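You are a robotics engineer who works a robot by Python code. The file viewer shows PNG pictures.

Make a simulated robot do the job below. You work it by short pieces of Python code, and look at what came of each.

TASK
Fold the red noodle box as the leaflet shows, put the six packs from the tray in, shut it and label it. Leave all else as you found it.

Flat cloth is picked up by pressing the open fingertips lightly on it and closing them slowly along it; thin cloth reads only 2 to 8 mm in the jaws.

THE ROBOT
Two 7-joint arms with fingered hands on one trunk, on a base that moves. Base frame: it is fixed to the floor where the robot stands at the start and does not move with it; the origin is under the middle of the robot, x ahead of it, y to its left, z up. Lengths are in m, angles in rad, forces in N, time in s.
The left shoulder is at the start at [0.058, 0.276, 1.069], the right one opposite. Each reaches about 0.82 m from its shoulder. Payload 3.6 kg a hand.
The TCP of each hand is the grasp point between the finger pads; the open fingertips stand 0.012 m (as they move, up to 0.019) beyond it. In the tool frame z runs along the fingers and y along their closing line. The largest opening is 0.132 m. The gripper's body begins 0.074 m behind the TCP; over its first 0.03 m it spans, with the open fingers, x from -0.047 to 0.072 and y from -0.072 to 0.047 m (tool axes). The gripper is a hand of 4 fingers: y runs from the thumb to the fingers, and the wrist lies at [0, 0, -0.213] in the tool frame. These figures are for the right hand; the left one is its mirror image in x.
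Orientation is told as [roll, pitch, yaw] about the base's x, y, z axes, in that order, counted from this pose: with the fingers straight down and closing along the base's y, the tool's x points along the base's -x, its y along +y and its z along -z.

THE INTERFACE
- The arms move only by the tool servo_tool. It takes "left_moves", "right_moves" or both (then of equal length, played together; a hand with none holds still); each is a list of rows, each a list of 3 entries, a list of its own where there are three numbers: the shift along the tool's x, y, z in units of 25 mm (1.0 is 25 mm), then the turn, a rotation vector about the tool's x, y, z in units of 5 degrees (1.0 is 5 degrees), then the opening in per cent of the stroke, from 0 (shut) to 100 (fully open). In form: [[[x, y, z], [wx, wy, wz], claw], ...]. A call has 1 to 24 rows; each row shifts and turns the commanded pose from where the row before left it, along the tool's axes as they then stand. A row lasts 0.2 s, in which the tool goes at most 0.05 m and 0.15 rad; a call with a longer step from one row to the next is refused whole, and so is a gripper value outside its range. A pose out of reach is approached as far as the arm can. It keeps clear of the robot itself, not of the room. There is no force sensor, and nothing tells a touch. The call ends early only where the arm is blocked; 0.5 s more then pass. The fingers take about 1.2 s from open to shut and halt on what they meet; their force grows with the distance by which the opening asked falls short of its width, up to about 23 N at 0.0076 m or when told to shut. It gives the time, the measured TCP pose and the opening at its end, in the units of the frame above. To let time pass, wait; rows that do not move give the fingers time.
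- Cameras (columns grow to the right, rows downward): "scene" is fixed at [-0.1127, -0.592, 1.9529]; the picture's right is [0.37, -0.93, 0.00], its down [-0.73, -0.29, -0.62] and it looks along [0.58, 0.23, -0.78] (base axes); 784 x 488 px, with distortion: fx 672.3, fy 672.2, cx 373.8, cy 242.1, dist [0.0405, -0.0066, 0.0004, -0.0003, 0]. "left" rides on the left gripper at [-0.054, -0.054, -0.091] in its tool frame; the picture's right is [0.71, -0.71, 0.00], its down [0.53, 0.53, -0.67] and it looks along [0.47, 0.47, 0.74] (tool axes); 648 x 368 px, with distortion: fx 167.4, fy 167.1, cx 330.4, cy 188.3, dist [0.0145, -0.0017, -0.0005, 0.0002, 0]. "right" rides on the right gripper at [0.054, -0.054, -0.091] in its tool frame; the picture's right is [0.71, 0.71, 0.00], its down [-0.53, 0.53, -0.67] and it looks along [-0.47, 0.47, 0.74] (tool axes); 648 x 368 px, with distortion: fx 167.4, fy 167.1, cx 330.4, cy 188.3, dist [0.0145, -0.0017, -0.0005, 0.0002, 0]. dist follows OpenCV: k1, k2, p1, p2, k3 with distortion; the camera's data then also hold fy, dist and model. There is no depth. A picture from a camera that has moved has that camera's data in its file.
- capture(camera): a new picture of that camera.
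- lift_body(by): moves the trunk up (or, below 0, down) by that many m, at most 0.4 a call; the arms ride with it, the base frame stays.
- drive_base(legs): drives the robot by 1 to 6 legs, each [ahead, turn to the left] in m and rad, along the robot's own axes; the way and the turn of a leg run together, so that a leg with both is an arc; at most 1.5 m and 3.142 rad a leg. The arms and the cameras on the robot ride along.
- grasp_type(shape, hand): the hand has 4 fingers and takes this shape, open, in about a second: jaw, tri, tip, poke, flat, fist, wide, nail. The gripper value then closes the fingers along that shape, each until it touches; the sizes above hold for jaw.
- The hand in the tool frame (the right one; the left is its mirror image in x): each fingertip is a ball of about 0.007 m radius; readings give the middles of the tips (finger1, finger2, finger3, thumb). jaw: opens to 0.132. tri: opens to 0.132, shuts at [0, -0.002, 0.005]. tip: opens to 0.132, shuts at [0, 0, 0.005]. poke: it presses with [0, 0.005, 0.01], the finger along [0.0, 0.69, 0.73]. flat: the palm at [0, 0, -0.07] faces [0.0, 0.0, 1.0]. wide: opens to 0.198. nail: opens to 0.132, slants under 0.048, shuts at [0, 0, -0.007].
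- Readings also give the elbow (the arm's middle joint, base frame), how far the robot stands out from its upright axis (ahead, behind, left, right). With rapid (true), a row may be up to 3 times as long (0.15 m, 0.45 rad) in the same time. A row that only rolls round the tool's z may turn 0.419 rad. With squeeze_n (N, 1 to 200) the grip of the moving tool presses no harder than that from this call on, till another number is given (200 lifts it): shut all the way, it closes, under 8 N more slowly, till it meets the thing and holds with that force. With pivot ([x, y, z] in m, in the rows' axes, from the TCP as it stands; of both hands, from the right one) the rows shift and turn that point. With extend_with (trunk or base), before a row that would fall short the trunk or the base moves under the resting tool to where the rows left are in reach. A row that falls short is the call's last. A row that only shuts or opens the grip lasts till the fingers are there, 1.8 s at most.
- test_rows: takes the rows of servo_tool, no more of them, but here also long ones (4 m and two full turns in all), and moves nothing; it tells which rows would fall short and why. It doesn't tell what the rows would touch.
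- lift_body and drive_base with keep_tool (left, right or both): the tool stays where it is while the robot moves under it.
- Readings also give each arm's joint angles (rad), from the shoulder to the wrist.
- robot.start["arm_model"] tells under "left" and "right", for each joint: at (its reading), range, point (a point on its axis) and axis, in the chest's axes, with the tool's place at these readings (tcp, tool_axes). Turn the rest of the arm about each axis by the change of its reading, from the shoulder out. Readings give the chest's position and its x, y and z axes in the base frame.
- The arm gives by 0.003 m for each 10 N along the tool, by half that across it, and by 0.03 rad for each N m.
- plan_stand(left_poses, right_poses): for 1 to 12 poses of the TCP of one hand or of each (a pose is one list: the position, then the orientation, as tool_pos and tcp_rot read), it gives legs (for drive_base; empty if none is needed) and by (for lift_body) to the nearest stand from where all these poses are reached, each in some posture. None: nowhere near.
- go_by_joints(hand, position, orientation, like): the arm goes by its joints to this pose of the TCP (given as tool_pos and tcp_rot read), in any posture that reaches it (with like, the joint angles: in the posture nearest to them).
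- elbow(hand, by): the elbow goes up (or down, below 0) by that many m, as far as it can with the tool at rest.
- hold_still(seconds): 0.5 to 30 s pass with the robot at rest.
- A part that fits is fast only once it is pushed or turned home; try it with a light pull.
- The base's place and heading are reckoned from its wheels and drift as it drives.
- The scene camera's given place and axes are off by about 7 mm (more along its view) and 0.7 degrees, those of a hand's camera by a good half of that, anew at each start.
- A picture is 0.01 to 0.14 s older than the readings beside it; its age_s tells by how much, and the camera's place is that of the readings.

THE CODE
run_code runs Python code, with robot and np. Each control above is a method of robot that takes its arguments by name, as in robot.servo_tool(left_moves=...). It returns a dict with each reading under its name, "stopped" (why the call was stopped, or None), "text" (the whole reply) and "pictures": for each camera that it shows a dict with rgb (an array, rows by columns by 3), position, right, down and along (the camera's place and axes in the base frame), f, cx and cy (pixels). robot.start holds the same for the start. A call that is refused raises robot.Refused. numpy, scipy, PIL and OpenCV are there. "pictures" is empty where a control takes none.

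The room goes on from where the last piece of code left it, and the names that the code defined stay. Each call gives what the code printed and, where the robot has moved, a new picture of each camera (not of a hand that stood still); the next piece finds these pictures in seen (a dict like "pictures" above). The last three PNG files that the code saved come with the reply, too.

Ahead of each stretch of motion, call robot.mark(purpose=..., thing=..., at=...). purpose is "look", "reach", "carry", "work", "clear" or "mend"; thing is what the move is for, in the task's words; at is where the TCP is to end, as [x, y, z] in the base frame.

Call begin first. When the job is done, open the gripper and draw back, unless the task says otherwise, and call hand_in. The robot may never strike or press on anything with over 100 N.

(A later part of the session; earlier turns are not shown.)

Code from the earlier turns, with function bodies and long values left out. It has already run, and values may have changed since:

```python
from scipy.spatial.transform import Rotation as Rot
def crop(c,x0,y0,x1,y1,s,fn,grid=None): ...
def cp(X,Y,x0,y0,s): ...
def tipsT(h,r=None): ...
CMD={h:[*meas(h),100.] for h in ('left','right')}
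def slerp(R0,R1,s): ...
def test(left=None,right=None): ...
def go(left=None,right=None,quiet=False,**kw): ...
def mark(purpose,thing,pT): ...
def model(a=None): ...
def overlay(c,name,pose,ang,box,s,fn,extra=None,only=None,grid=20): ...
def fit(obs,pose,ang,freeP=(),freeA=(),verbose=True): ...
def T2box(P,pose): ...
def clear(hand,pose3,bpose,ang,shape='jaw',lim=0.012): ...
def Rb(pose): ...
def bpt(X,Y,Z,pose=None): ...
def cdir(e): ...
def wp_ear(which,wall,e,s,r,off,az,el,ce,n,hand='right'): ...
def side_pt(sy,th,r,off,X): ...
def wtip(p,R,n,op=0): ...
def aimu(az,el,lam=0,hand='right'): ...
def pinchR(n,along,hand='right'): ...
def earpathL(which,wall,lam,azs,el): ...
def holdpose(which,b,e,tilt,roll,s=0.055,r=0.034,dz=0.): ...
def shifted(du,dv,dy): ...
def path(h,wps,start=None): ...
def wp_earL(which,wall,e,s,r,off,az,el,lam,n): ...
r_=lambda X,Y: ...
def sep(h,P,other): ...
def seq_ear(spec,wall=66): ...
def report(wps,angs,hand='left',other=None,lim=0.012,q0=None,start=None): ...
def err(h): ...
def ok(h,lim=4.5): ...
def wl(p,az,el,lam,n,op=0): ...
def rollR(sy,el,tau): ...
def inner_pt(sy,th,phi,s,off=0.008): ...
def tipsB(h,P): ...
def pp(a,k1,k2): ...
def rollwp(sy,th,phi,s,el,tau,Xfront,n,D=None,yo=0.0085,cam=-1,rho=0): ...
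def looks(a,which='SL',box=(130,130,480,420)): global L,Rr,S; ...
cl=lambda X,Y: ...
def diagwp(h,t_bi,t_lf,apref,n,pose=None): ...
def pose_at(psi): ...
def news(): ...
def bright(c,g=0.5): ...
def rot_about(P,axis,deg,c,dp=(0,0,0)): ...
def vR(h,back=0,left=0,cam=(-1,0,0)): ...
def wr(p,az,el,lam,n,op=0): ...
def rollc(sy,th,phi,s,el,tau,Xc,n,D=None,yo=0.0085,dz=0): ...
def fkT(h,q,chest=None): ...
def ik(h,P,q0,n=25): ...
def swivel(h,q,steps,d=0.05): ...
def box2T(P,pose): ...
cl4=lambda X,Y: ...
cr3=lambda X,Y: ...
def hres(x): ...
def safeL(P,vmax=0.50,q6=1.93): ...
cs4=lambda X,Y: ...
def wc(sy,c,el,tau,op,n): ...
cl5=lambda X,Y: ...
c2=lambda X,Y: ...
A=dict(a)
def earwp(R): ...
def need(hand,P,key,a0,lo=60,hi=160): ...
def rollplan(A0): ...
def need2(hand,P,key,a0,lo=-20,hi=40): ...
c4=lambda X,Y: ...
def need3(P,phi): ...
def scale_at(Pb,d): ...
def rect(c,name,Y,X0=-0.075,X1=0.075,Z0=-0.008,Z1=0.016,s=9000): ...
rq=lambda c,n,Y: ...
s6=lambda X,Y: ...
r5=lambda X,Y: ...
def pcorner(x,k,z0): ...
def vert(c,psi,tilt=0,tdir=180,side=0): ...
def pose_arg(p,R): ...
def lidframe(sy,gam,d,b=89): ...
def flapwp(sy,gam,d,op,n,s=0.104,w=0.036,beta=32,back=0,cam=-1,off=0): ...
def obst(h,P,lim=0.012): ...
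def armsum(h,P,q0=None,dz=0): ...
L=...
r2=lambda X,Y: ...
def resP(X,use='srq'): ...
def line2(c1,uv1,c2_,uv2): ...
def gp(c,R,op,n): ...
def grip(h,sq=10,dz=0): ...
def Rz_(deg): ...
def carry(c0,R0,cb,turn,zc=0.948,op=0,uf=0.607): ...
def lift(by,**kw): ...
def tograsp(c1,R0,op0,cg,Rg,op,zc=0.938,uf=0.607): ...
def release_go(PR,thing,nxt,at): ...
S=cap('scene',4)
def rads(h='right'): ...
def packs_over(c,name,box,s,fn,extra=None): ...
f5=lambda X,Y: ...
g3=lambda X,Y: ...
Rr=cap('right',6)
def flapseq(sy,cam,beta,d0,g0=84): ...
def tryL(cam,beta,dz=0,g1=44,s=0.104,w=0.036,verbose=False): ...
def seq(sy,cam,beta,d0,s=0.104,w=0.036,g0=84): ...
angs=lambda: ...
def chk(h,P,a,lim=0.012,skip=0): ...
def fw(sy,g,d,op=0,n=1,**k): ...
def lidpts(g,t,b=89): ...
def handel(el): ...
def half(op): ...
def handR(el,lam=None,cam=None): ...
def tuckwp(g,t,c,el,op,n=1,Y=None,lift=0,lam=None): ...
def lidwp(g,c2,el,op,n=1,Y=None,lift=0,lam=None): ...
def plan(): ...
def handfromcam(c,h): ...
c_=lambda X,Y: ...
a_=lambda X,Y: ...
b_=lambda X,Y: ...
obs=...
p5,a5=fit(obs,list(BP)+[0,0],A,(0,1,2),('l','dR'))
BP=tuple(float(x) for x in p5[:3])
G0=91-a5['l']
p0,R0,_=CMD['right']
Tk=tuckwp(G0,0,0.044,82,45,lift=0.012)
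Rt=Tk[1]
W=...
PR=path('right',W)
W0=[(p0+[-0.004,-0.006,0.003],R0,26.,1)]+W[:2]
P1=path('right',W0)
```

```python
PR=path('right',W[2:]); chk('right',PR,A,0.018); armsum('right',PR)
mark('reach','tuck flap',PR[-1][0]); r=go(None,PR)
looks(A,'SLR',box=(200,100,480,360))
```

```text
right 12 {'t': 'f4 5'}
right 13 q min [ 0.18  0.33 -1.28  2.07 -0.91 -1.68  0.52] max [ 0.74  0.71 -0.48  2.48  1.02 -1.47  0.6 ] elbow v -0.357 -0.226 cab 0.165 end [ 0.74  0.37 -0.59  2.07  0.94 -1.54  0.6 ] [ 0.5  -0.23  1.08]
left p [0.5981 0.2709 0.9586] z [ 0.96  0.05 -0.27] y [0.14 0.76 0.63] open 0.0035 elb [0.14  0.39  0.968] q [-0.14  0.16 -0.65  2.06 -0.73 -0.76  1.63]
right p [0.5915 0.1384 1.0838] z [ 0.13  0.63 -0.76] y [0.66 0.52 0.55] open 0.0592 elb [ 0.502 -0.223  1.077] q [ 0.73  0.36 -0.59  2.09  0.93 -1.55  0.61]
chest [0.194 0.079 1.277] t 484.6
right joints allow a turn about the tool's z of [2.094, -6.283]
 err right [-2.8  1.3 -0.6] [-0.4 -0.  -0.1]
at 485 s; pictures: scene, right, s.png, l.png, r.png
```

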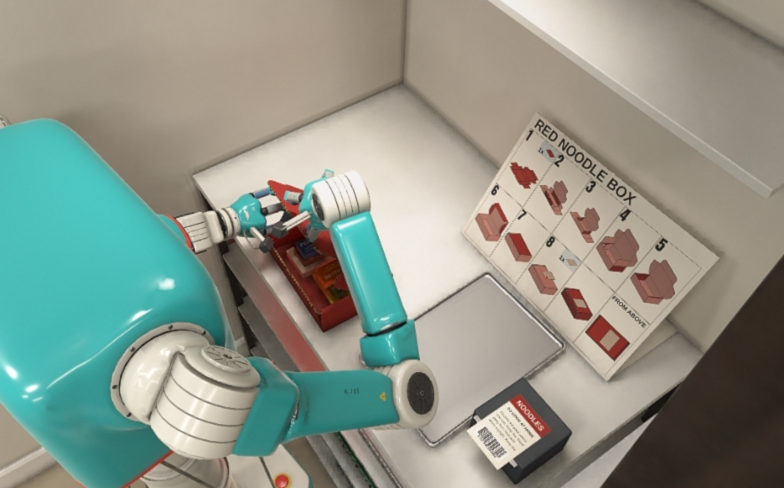

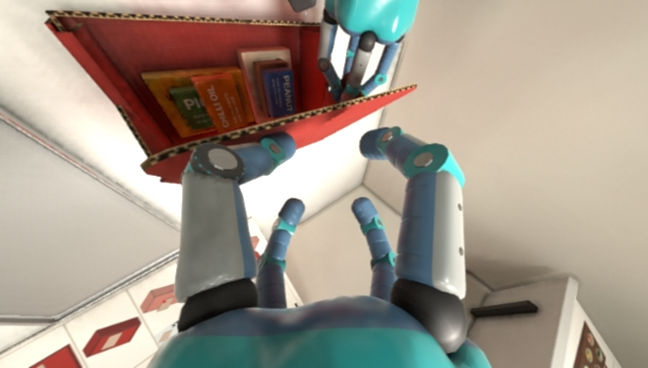

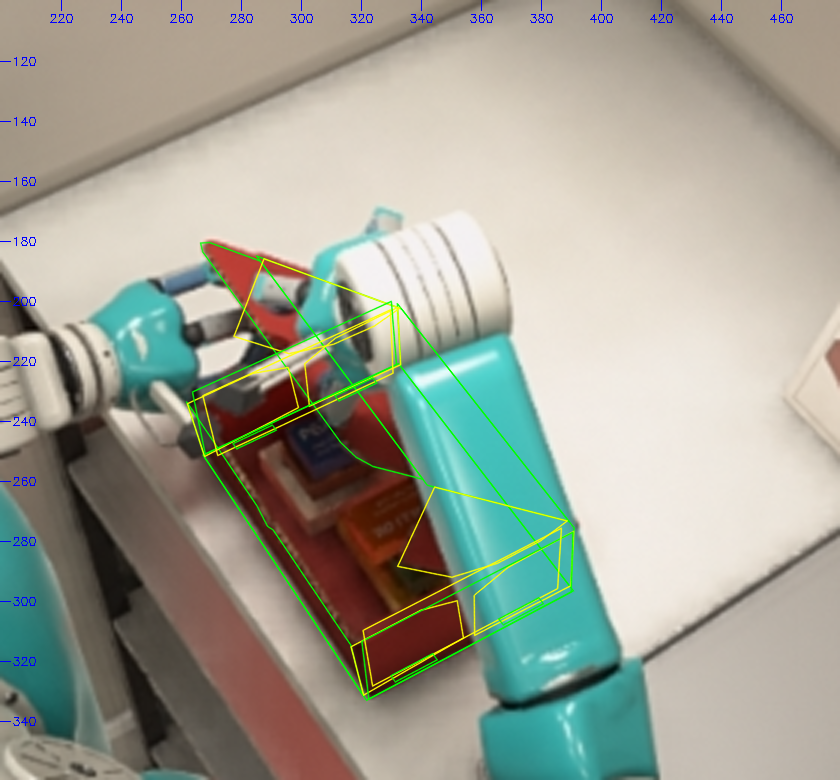

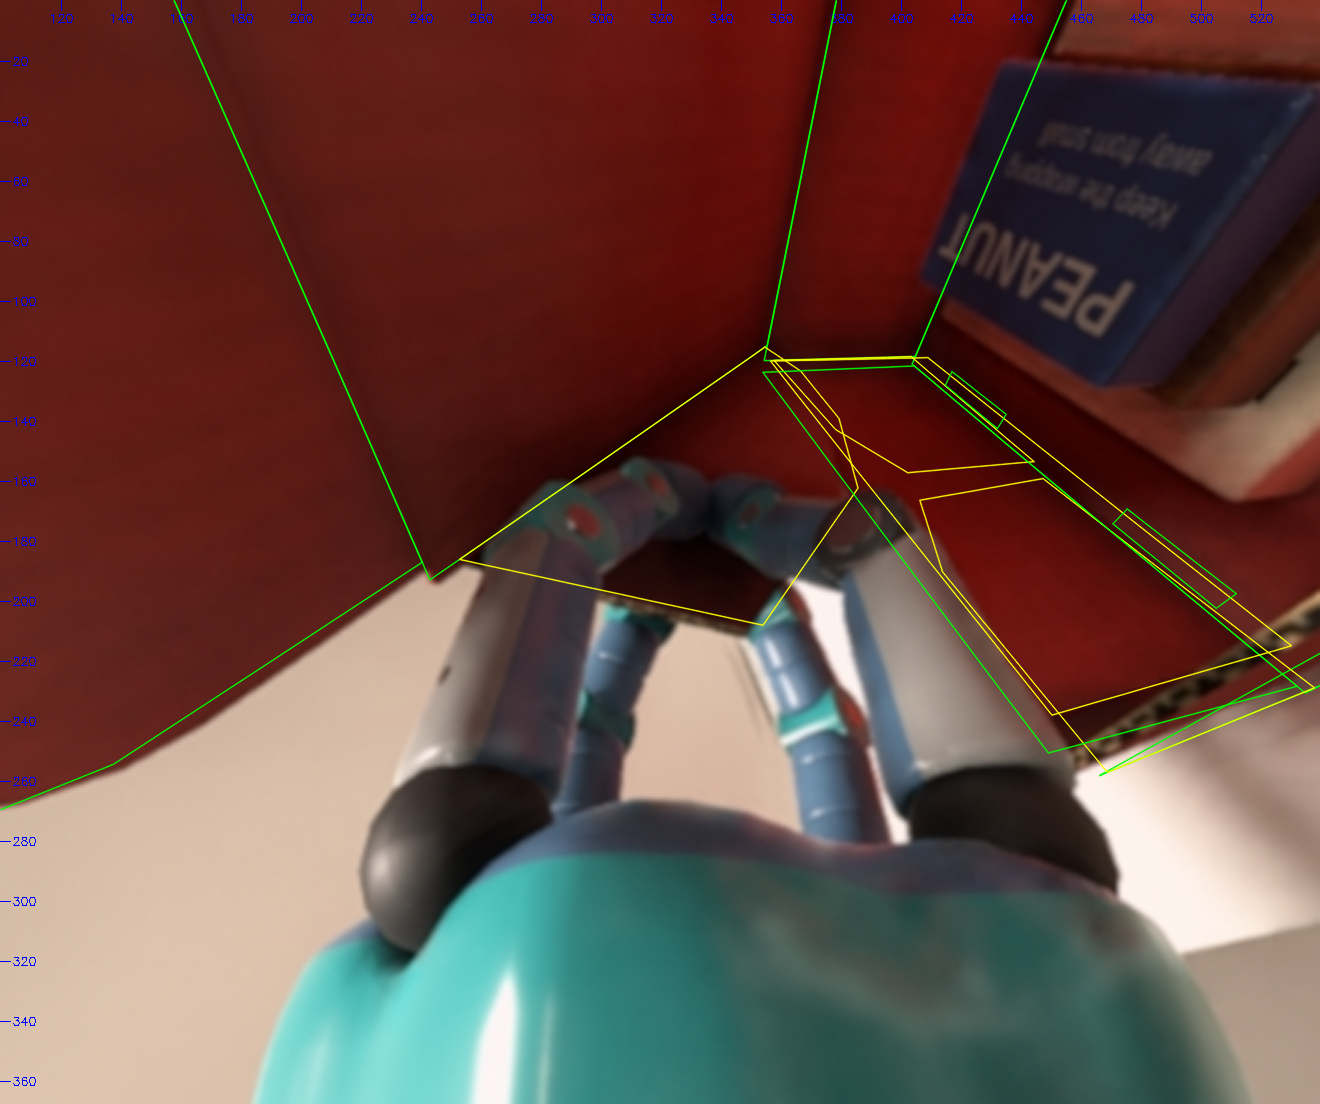

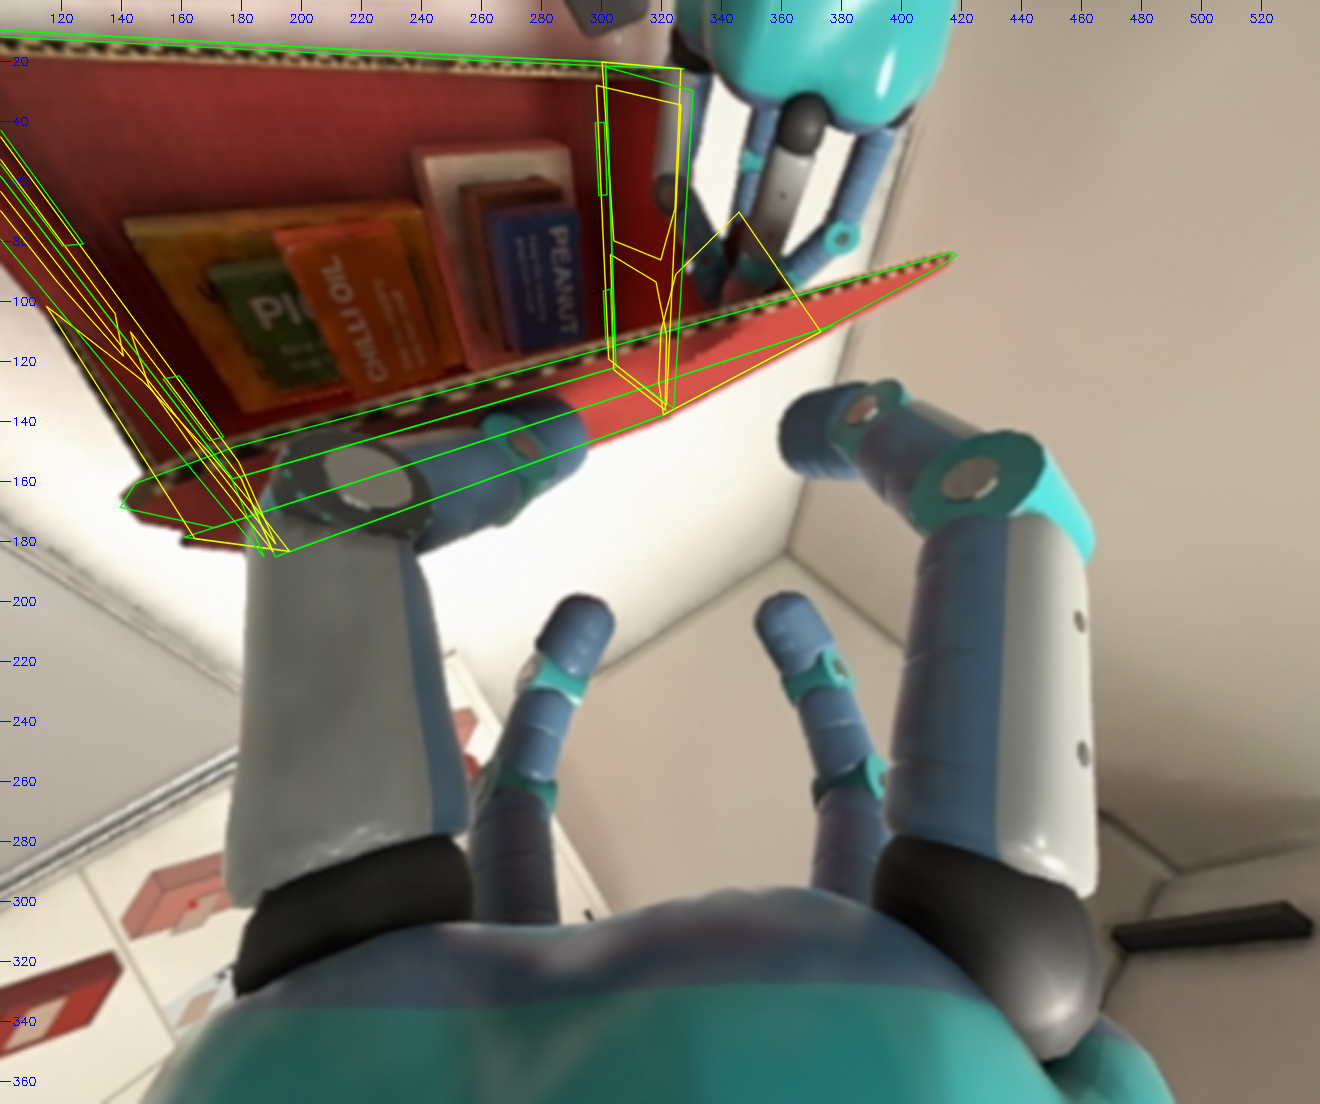

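```python
BP=(BP[0]+0.0008,BP[1],BP[2]); A['f']=89
cc=lambda t: 0.044-0.013*t/104
WA=[tuckwp(G0,t,cc(t),82,45) for t in (0,14,28,41)]; PA=path('right',WA)
for t in (30,38,41,44,48): print(t,clear('left',CMD['left'],BP,dict(A,t=t),lim=0.02))
pl,Rl,_=CMD['left']; print(T2box(tipsT('left'),BP).round(4))
WLx=[(pl,Rl,24.,1),(bpt(-0.047,0.108,0.118),Rl,24.,1),(bpt(-0.074,0.109,0.120),Rl,24.,1),(bpt(-0.076,0.16,0.122),Rl,20.,2),(bpt(-0.05,0.20,0.135),Rot.from_euler('z',-12,degrees=True).as_matrix()@Rot.from_euler('y',8,degrees=True).as_matrix()@Rl,10.,2)]
PLx=path('left',WLx); chk('left',PLx,dict(A,t=41),0.018); safeL(PLx); test(PLx,PA)
print([sep('left',p,PA[-1]) for p in PLx])
```

```text
30 {'l': 'f1 17', 't': 'body 10', 'dL': 'f1 -7'}
38 {'l': 'f1 17', 't': 'body 3', 'dL': 'f1 -7'}
41 {'l': 'f1 17', 't': 'body 1', 'dL': 'f1 -7'}
44 {'l': 'f1 17', 't': 'body -1', 'dL': 'f1 -7'}
48 {'l': 'f1 17', 't': 'body -3', 'dL': 'f1 -7'}
[[-0.0119  0.1044  0.1225]
 [-0.0152  0.1171  0.121 ]
 [-0.0177  0.1163  0.1084]
 [-0.0151  0.1054  0.1103]]
   left 0 {'l': 'f1 10', 't': 'body 1', 'dL': 'f1 3'}
   left 1 {'t': 'f1 11', 'dL': 'f1 3'}
   left 2 {'t': 'f1 14'}
   left 3 {'t': 'f1 18'}
left elbow v max 0.556 end 0.556 |q6| max 0.78 q end [-0.07  0.73 -0.54  2.29 -0.1  -0.78  1.57] NOT OK
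left 7 every row is in reach
left 
right 4 every row is in reach
right 
[0.058, 0.075, 0.086, 0.101, 0.113, 0.12, 0.134]
at 485 s; pictures: scene
```

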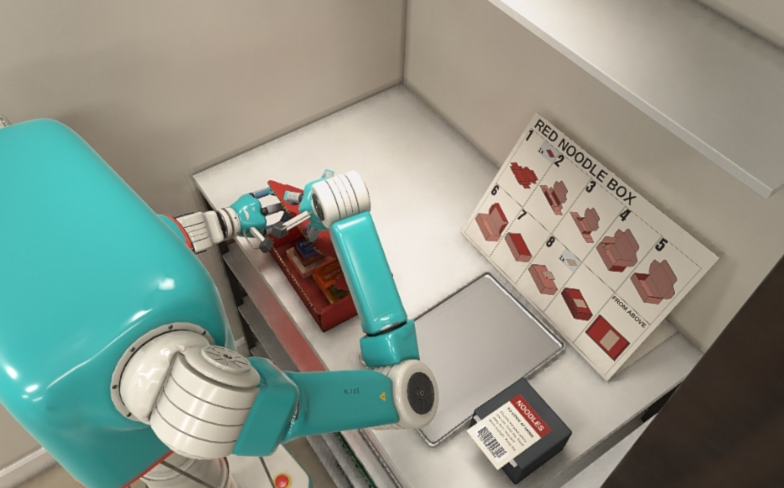

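```python
cL=pl+Rl[:,2]*0.005
pl2,Rl2=rot_about((pl,Rl),Rb(BP)@[0,1,0],-10,cL)
print(Rl2[:,2])
for t in (44,48,52,56): print(t,clear('left',(pl2,Rl2,0),BP,dict(A,t=t),lim=0.02))
Rz=lambda d: Rot.from_euler('z',d,degrees=True).as_matrix()
WA=[tuckwp(G0,t,cc(t),82,45) for t in (0,13,26,39,51)]; PA=path('right',WA)
PLa=path('left',[(pl2,Rl2,0.,3),(pl2,Rl2,0.,2)])
WLx=[(pl2,Rl2,24.,1),(bpt(-0.045,0.109,0.115),Rl2,24.,1),(bpt(-0.070,0.110,0.116),Rl2,24.,1),(bpt(-0.074,0.162,0.116),Rz(14)@Rl2,20.,2)]
PLx=path('left',WLx,PLa[-1]); chk('left',PLx,dict(A,t=51),0.018); safeL(PLa+PLx); test(PLa+PLx,PA)
print([sep('left',p,PA[-1]) for p in PLx])
GT=[(G0,65),(G0,80),(G0-1,93),(G0-3,104),(38,105),(31,105),(25,105),(20,105),(16,104)]
def twp(g,t): return tuckwp(g,t,cc(t),82-(G0-g),45)
for g,t in GT:
    a=dict(A,l=91-g,t=t); w=twp(g,t); print(round(g),t,clear('right',w[:3],BP,a),clear('left',PLx[-1],BP,a,lim=0.02),sep('right',w[:3],PLx[-1]))
armsum('right',PA+path('right',[twp(*x) for x in GT],PA[-1]))
```

```text
[ 0.99333954  0.04392159 -0.10652439]
44 {'t': 'body 14', 'dL': 'f1 -7', 'oL': 'f3 17'}
48 {'t': 'body 11', 'dL': 'f1 -7', 'oL': 'f3 17'}
52 {'t': 'body 9', 'dL': 'f1 -7', 'oL': 'f3 17'}
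56 {'t': 'body 7', 'dL': 'f1 -7', 'oL': 'f3 17'}
   left 0 {'l': 'f1 12', 't': 'f1 9', 'dL': 'f1 3', 'oL': 'f3 16'}
   left 1 {'f': 'f4 14', 't': 'f1 10', 'dL': 'f1 2', 'oL': 'f3 15'}
   left 2 {'t': 'f1 14', 'dL': 'f1 16'}
   left 3 {'t': 'f1 16'}
left elbow v max 0.385 end 0.312 |q6| max 0.68 q end [-0.47 -0.04 -0.51  2.05 -1.39 -0.47  2.05] OK
left 10 every row is in reach
left 
right 5 every row is in reach
right 
[0.064, 0.083, 0.088, 0.099, 0.098]
48 65 {'l': 'f3 5', 't': 'f4 0'} {'oL': 'f4 20'} 0.093
48 80 {'l': 'f3 2', 't': 'f4 0'} {'oL': 'f4 20'} 0.091
47 93 {'l': 'f3 1', 't': 'f4 0'} {'oL': 'f4 20'} 0.088
45 104 {'l': 'f3 2', 't': 'f4 0'} {'oL': 'f4 20'} 0.084
38 105 {'l': 'f3 2', 't': 'f4 0'} {'oL': 'f4 20'} 0.069
31 105 {'l': 'f3 2', 't': 'f4 0'} {'oL': 'f4 20'} 0.055
25 105 {'l': 'f3 2', 't': 'f4 0'} {'oL': 'f4 20'} 0.046
20 105 {'l': 'f3 2', 't': 'f4 0'} {'oL': 'f4 20'} 0.043
16 104 {'f': 'f4 5', 'l': 'f3 2', 't': 'f4 0'} {'oL': 'f4 20'} 0.043
right 14 q min [ 0.33  0.36 -1.03  2.06  0.   -1.54  0.48] max [ 0.72  0.4  -0.6   2.18  0.93 -1.12  0.61] elbow v -0.269 -0.226 cab 0.253 end [ 0.33  0.4  -1.03  2.16  0.   -1.12  0.48] [ 0.39 -0.27  1.  ]
at 485 s; pictures: scene
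```

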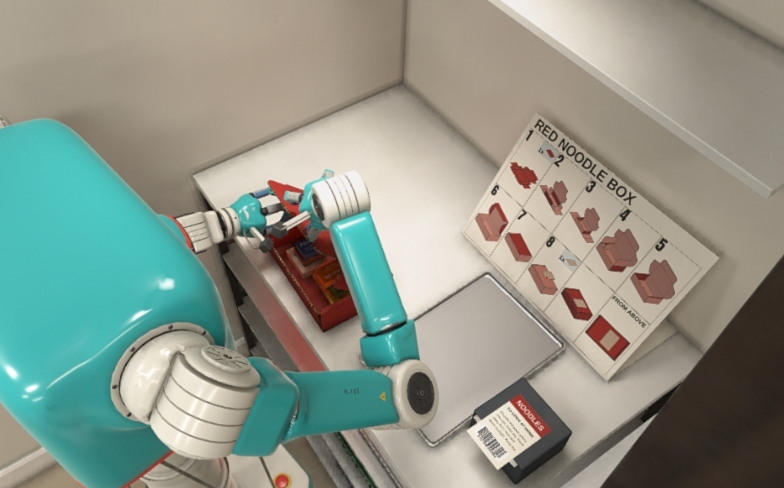

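```python
WA=[tuckwp(G0,t,cc(t),82,45) for t in (0,14,28,42,55)]; PA=path('right',WA)
mark('work','tuck flap',PA[-1][0]); r=go(PLa,PA)
A['t']=55
looks(A,'SLR',box=(200,100,480,360))
```

```text
left p [0.5985 0.2688 0.9583] z [ 0.99  0.04 -0.11] y [0.04 0.76 0.65] open 0.0035 elb [0.116 0.362 0.971] q [-0.24  0.08 -0.58  1.96 -1.07 -0.46  1.86]
right p [0.576  0.1397 1.0497] z [ 0.13  0.64 -0.76] y [0.66 0.51 0.55] open 0.0596 elb [ 0.484 -0.233  1.06 ] q [ 0.64  0.37 -0.65  2.11  0.86 -1.49  0.6 ]
chest [0.195 0.08  1.277] t 486.8
left joints allow a turn about the tool's z of [6.283, -0.873]
right joints allow a turn about the tool's z of [1.92, -6.283]
 err left [-1.2 -0.3 -1.4] [-0.   0.1  0. ]
 err right [-0.8  1.8  3.2] [ 0.   0.1 -0.2]
at 487 s; pictures: scene, right, left, s.png, l.png, r.png
```

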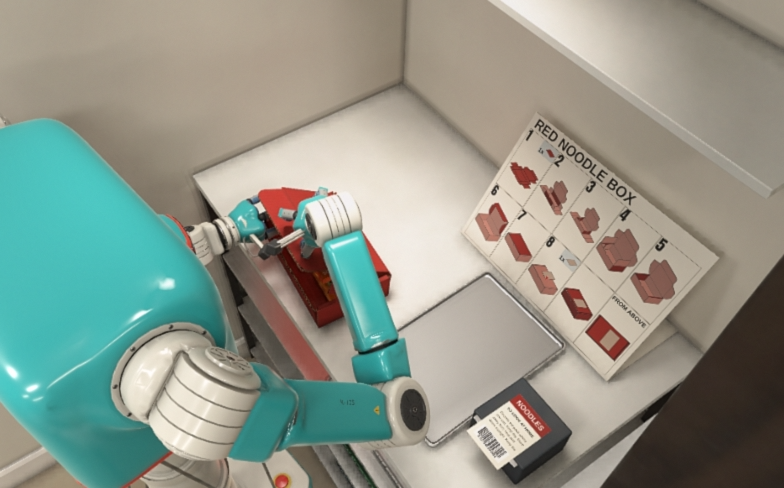

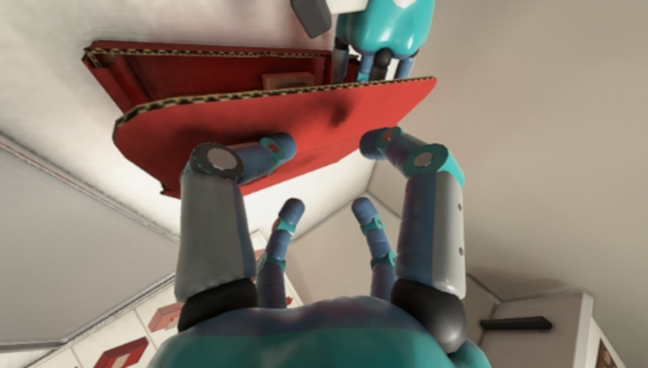

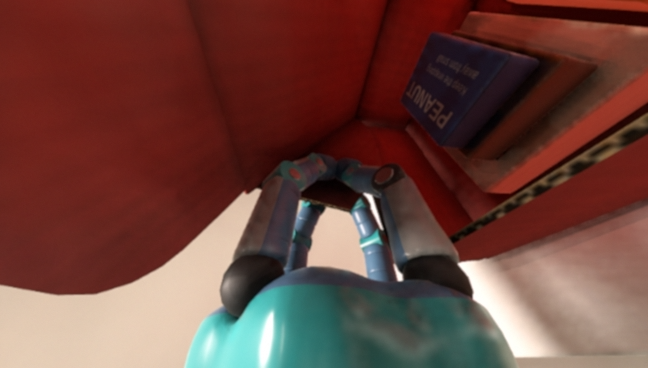

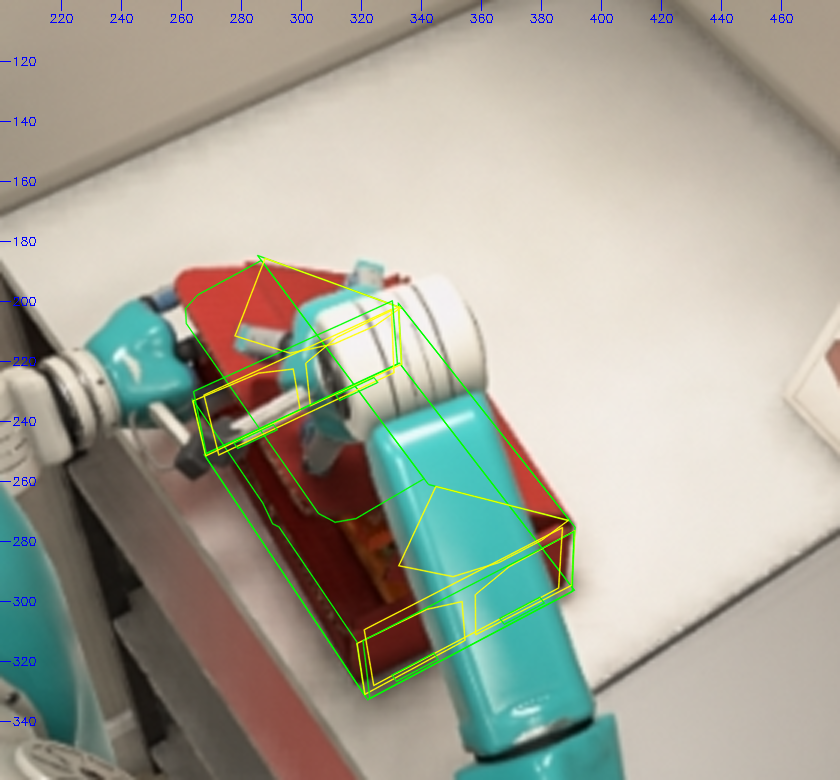

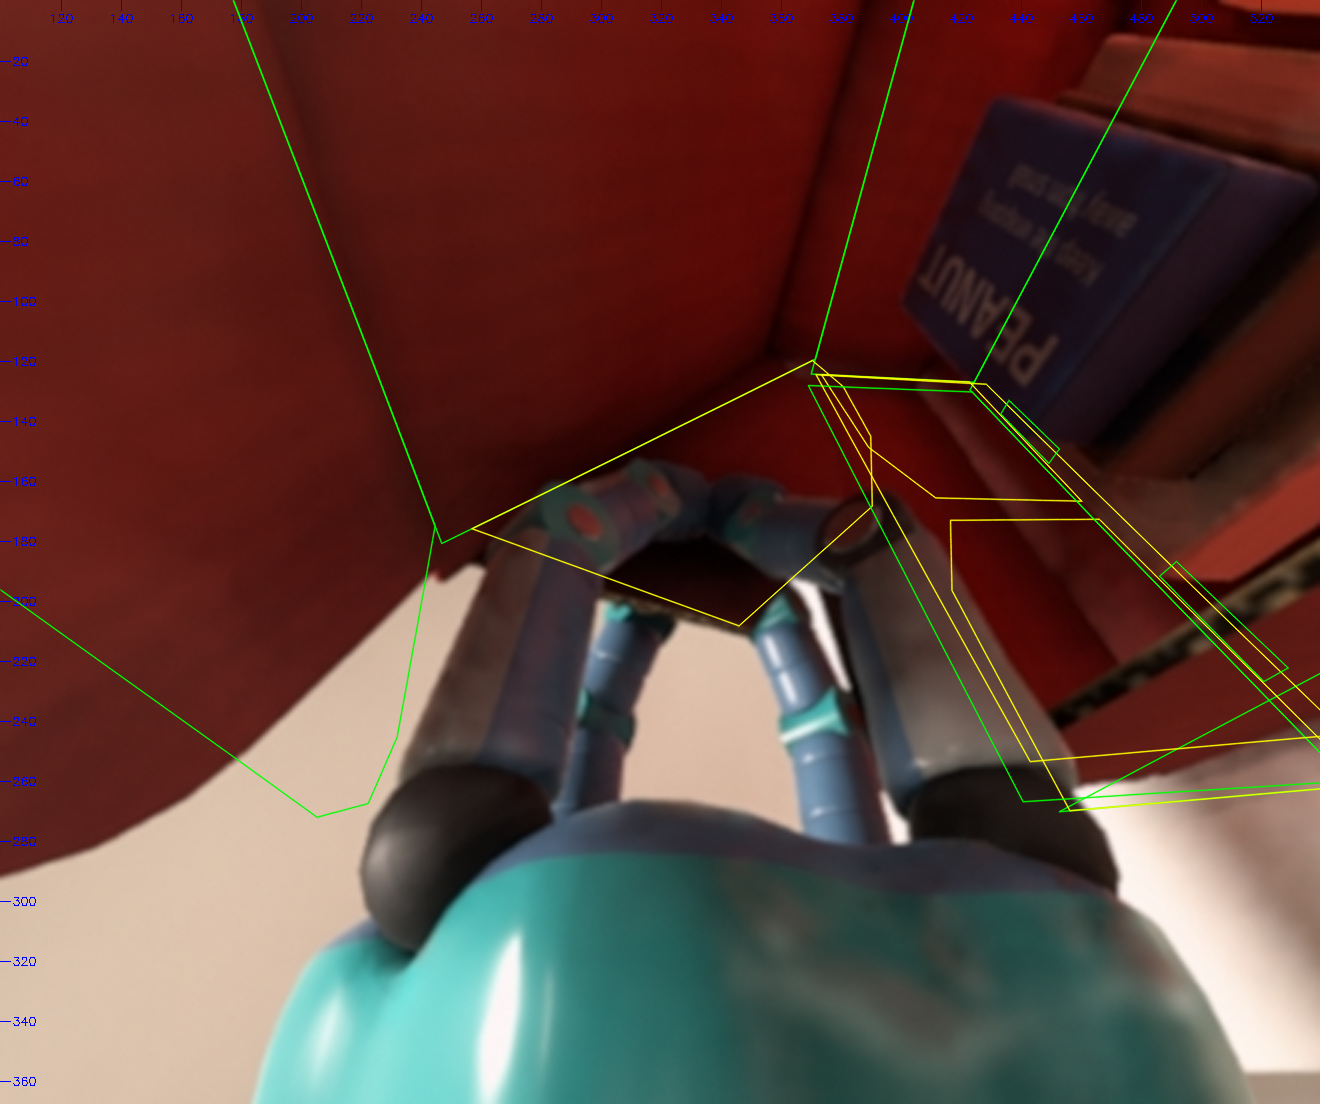

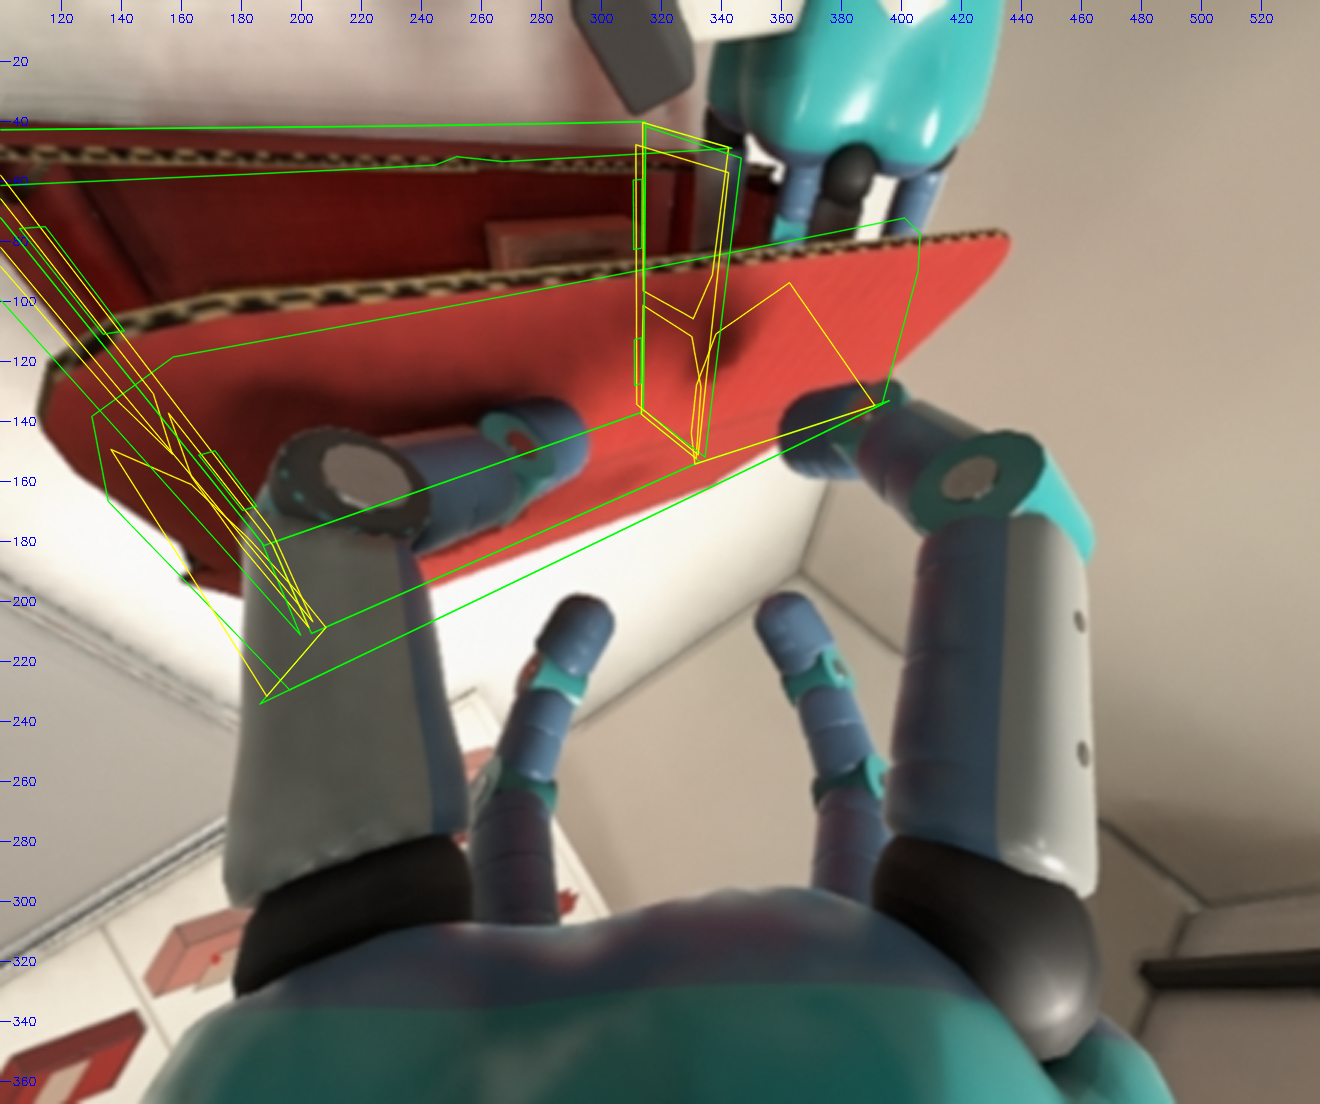

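```python
crop(bright(S,0.8),240,170,410,350,5.5,'a.png',10)
crop(bright(Rr,0.6),60,0,460,230,3.3,'b.png',20)
crop(bright(L,0.6),0,0,648,368,2,'c.png',20)
```

```text
at 487 s; pictures: a.png, b.png, c.png
```

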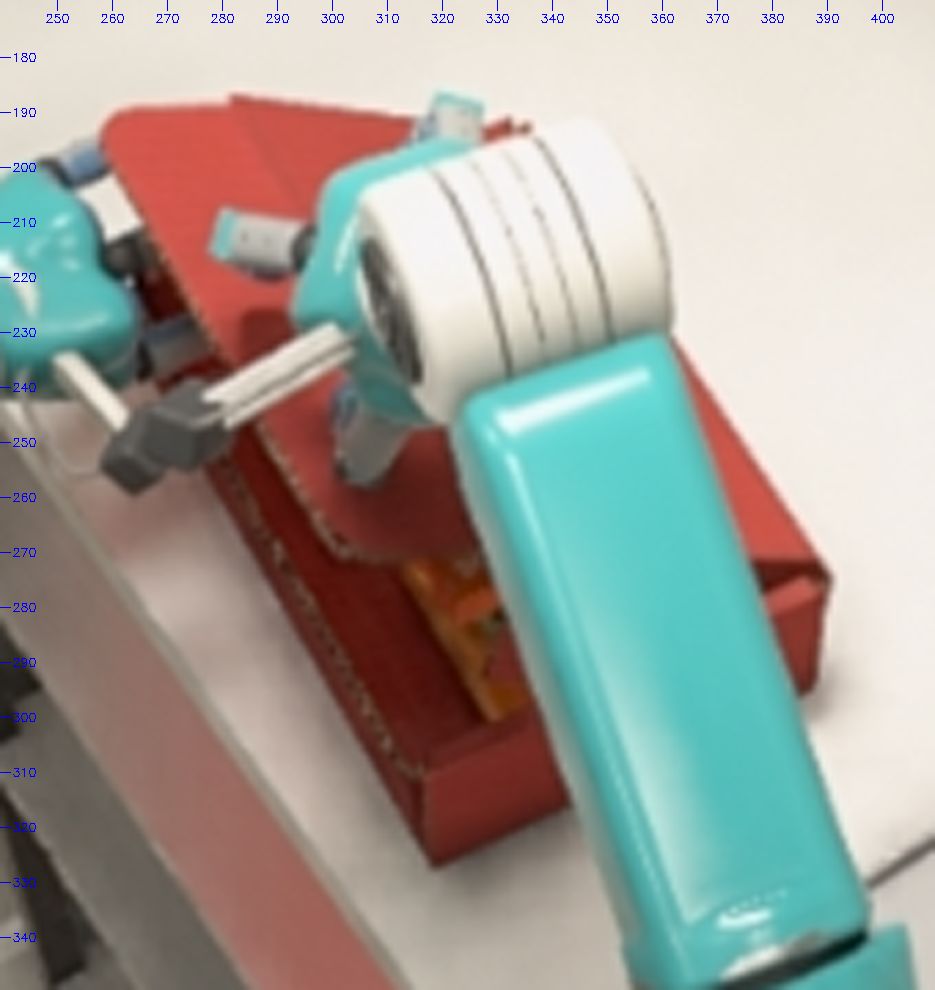

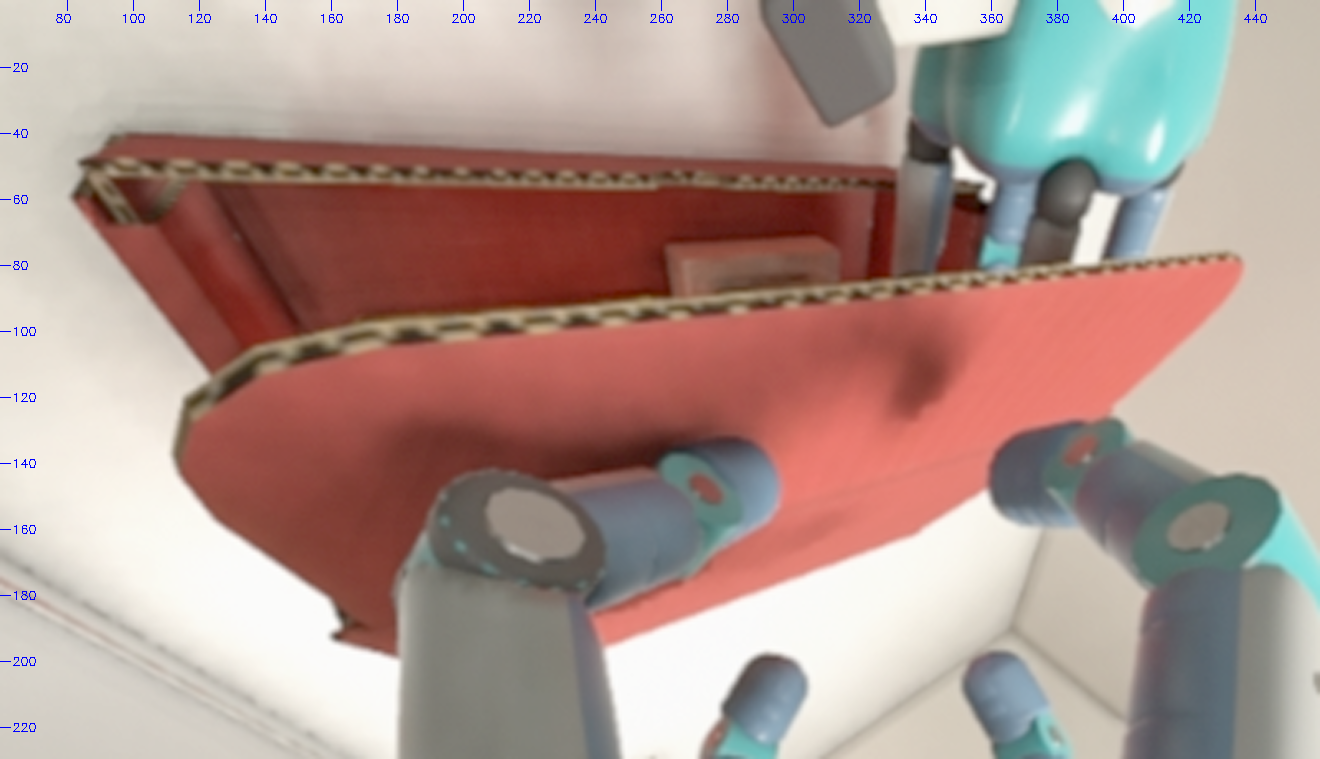

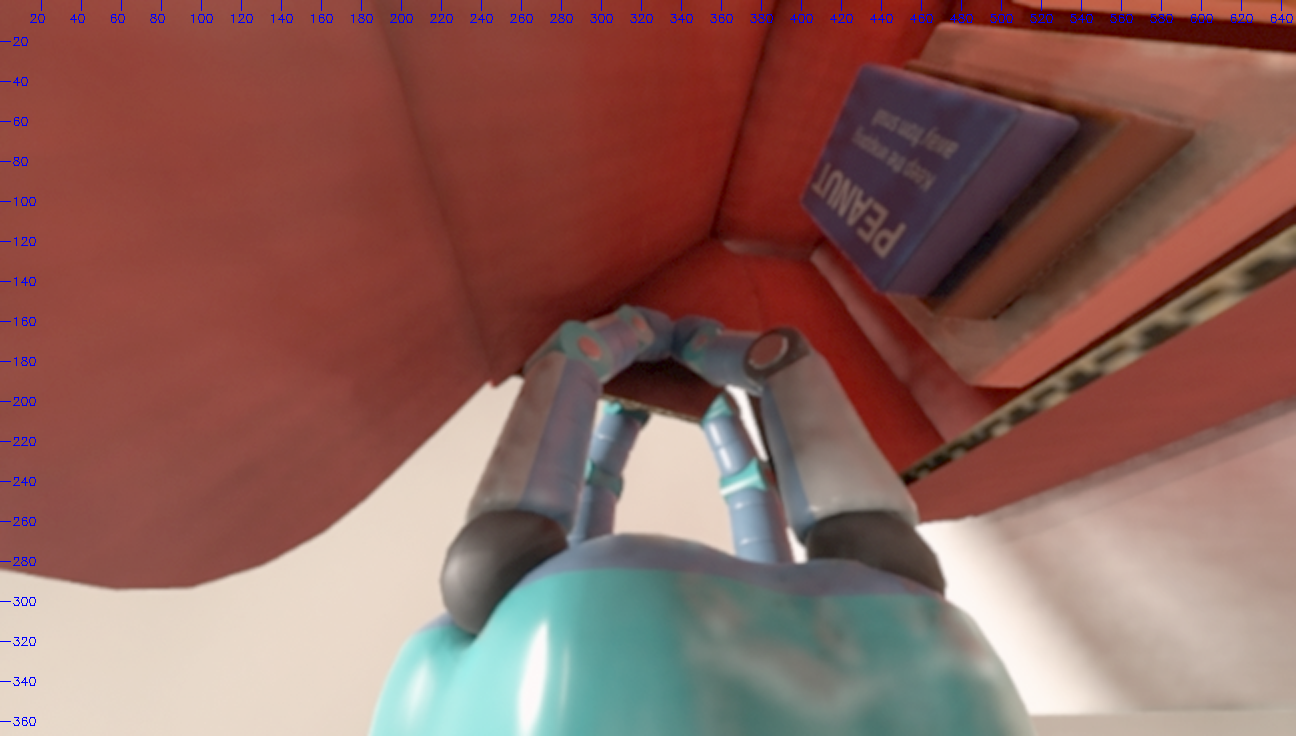

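```python
a_=lambda X,Y: cp(X,Y,240,170,5.5); b_=lambda X,Y: cp(X,Y,60,0,3.3); c_=lambda X,Y: cp(X,Y,0,0,2)
obs=[(S,'scene','b',2,a_(527,126)),(S,'scene','b',1,a_(829,578)),(S,'scene','base',1,a_(812,690)),(S,'scene','base',0,a_(437,864)),(S,'scene','l',2,a_(232,98)),
 (Rr,'right','l',1,b_(335,636)),(Rr,'right','t',3,b_(258,355)),(Rr,'right','t',1,b_(183,455)),(Rr,'right','t',4,b_(1228,257)),(Rr,'right','base',0,b_(122,137)),(Rr,'right','f',1,b_(92,165)),(Rr,'right','f',5,b_(980,190)),
 (L,'left','l',2,c_(493,385)),(L,'left','t',4,c_(118,588)),(L,'left','t',6,c_(262,565))]
p6,a6=fit(obs,list(BP)+[0,0,0],A,(0,1,2,3,4,5),('l','t'))
p6,a6=fit([o for i,o in enumerate(obs) if i not in (6,7,13,14)]+[(Rr,'right','t',('e',3),b_(600,312)),(Rr,'right','t',('e',3),b_(1000,278))],list(BP)+[0,0,0],A,(0,1,2,3,4,5),('l','t','f'))
overlay(S,'scene',p6,a6,(240,170,410,350),5.5,'s.png'); overlay(Rr,'right',p6,a6,(60,0,460,230),3.3,'r.png'); overlay(L,'left',p6,a6,(0,0,648,368),2,'l.png')
print(box2T(model(a6)['base'],p6).round(4))
```

```text
pose [ 0.6165  0.1728 -4.2516 -0.4269  0.0072  5.2514] {'l': 52.6, 't': 10.4} res 7.8
pose [ 0.6173  0.17   -4.5948  0.6345  0.0091  4.4805] {'l': 54.0, 't': 12.3, 'f': 84.7} res 1.7
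[[0.5299 0.061  0.8432]
 [0.6858 0.0484 0.8414]
 [0.7046 0.279  0.8596]
 [0.5487 0.2915 0.8613]]
at 487 s; pictures: s.png, r.png, l.png
```

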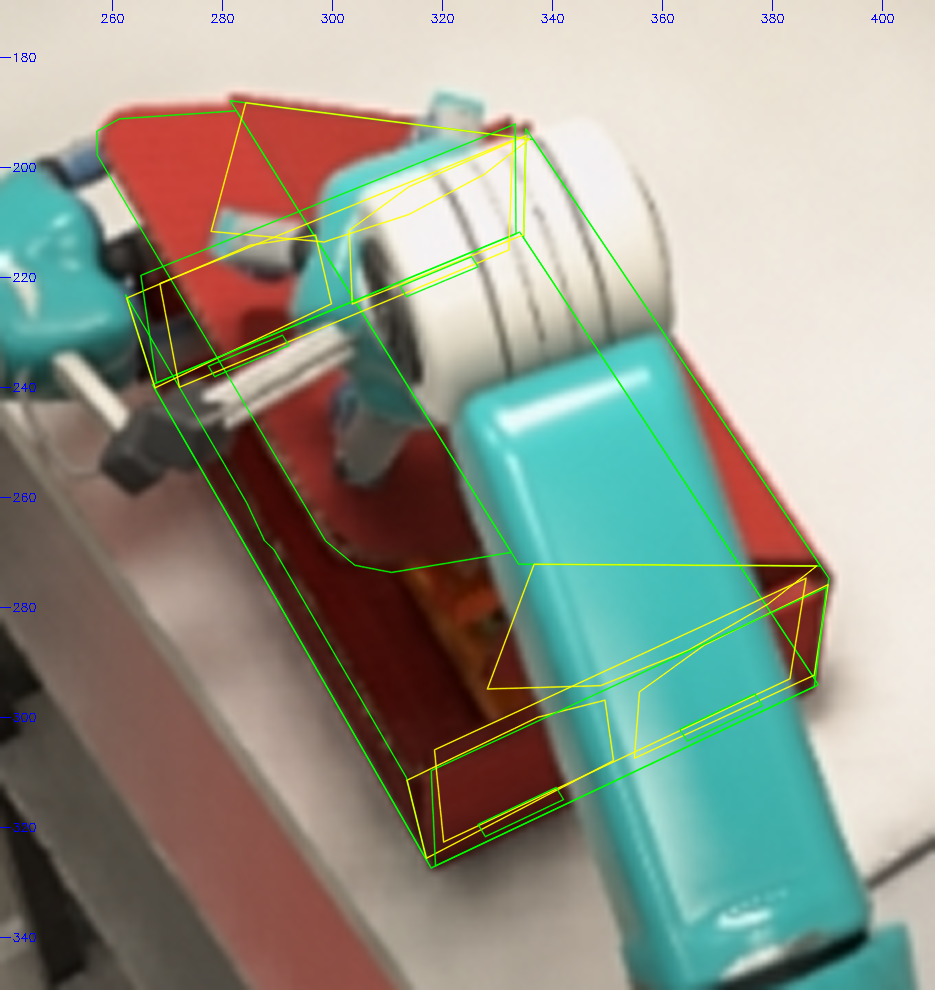

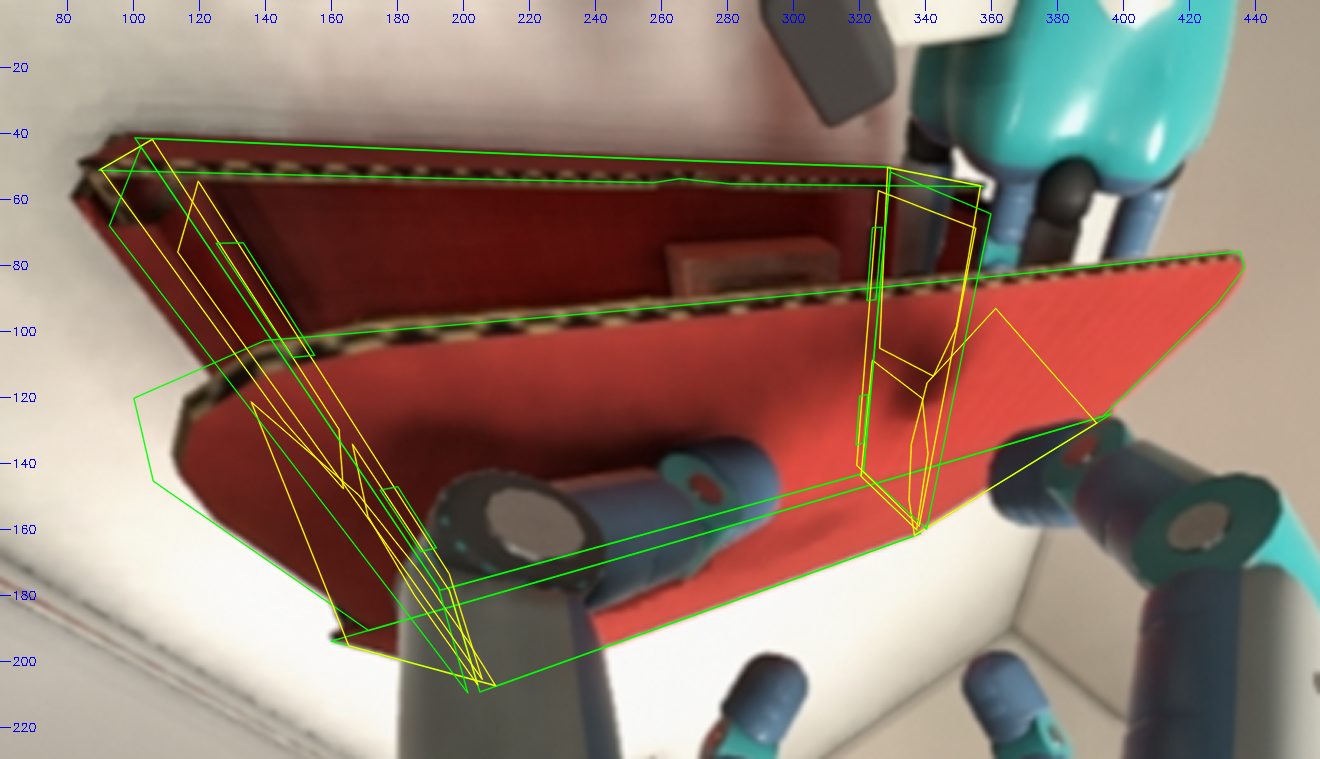

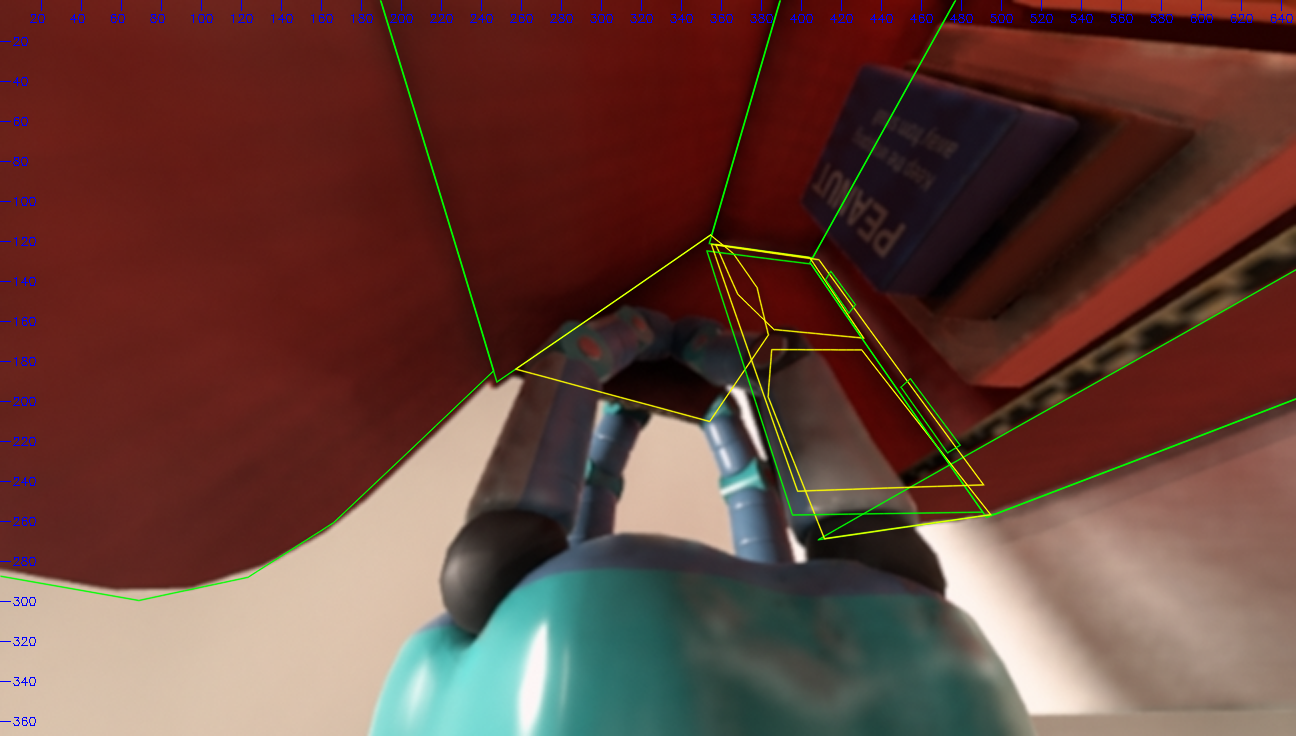

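```python
A['f']=86
PLb=path('left',[(pl,Rl,0.,4)]); PAb=path('right',[tuckwp(G0,30,0.050,82,45,n=4)])
print(len(PLb),len(PAb),T2box(tipsT('right'),BP)[3].round(4),tipsB('right',PAb[-1])[3].round(4))
if safeL(PLb):
    mark('mend','red noodle box',PAb[-1][0]); r=go(PLb,PAb,squeeze_n=18)
A['t']=30
looks(A,'SLR',box=(200,100,480,360))
```

```text
4 4 [-0.0589 -0.0373  0.1835] [-0.0654 -0.04    0.1998]
left elbow v max 0.389 end 0.389 |q6| max 0.76 q end [-0.14  0.16 -0.64  2.06 -0.72 -0.76  1.62] OK
left p [0.6008 0.2711 0.9602] z [ 0.96  0.04 -0.27] y [0.15 0.76 0.63] open 0.0032 elb [0.139 0.388 0.969] q [-0.15  0.16 -0.64  2.06 -0.73 -0.75  1.62]
right p [0.5682 0.1401 1.067 ] z [ 0.13  0.63 -0.76] y [0.66 0.52 0.55] open 0.0599 elb [ 0.487 -0.226  1.065] q [ 0.68  0.36 -0.64  2.15  0.87 -1.54  0.64]
chest [0.196 0.081 1.279] t 488.9
left joints allow a turn about the tool's z of [6.283, -1.047]
right joints allow a turn about the tool's z of [1.92, -6.283]
 err left [ 0.9  2.  -0.3] [-0.3 -0.2 -0.1]
 err right [-1.5  1.9  0.9] [-0.3  0.  -0.1]
at 489 s; pictures: scene, right, left, s.png, l.png, r.png
```

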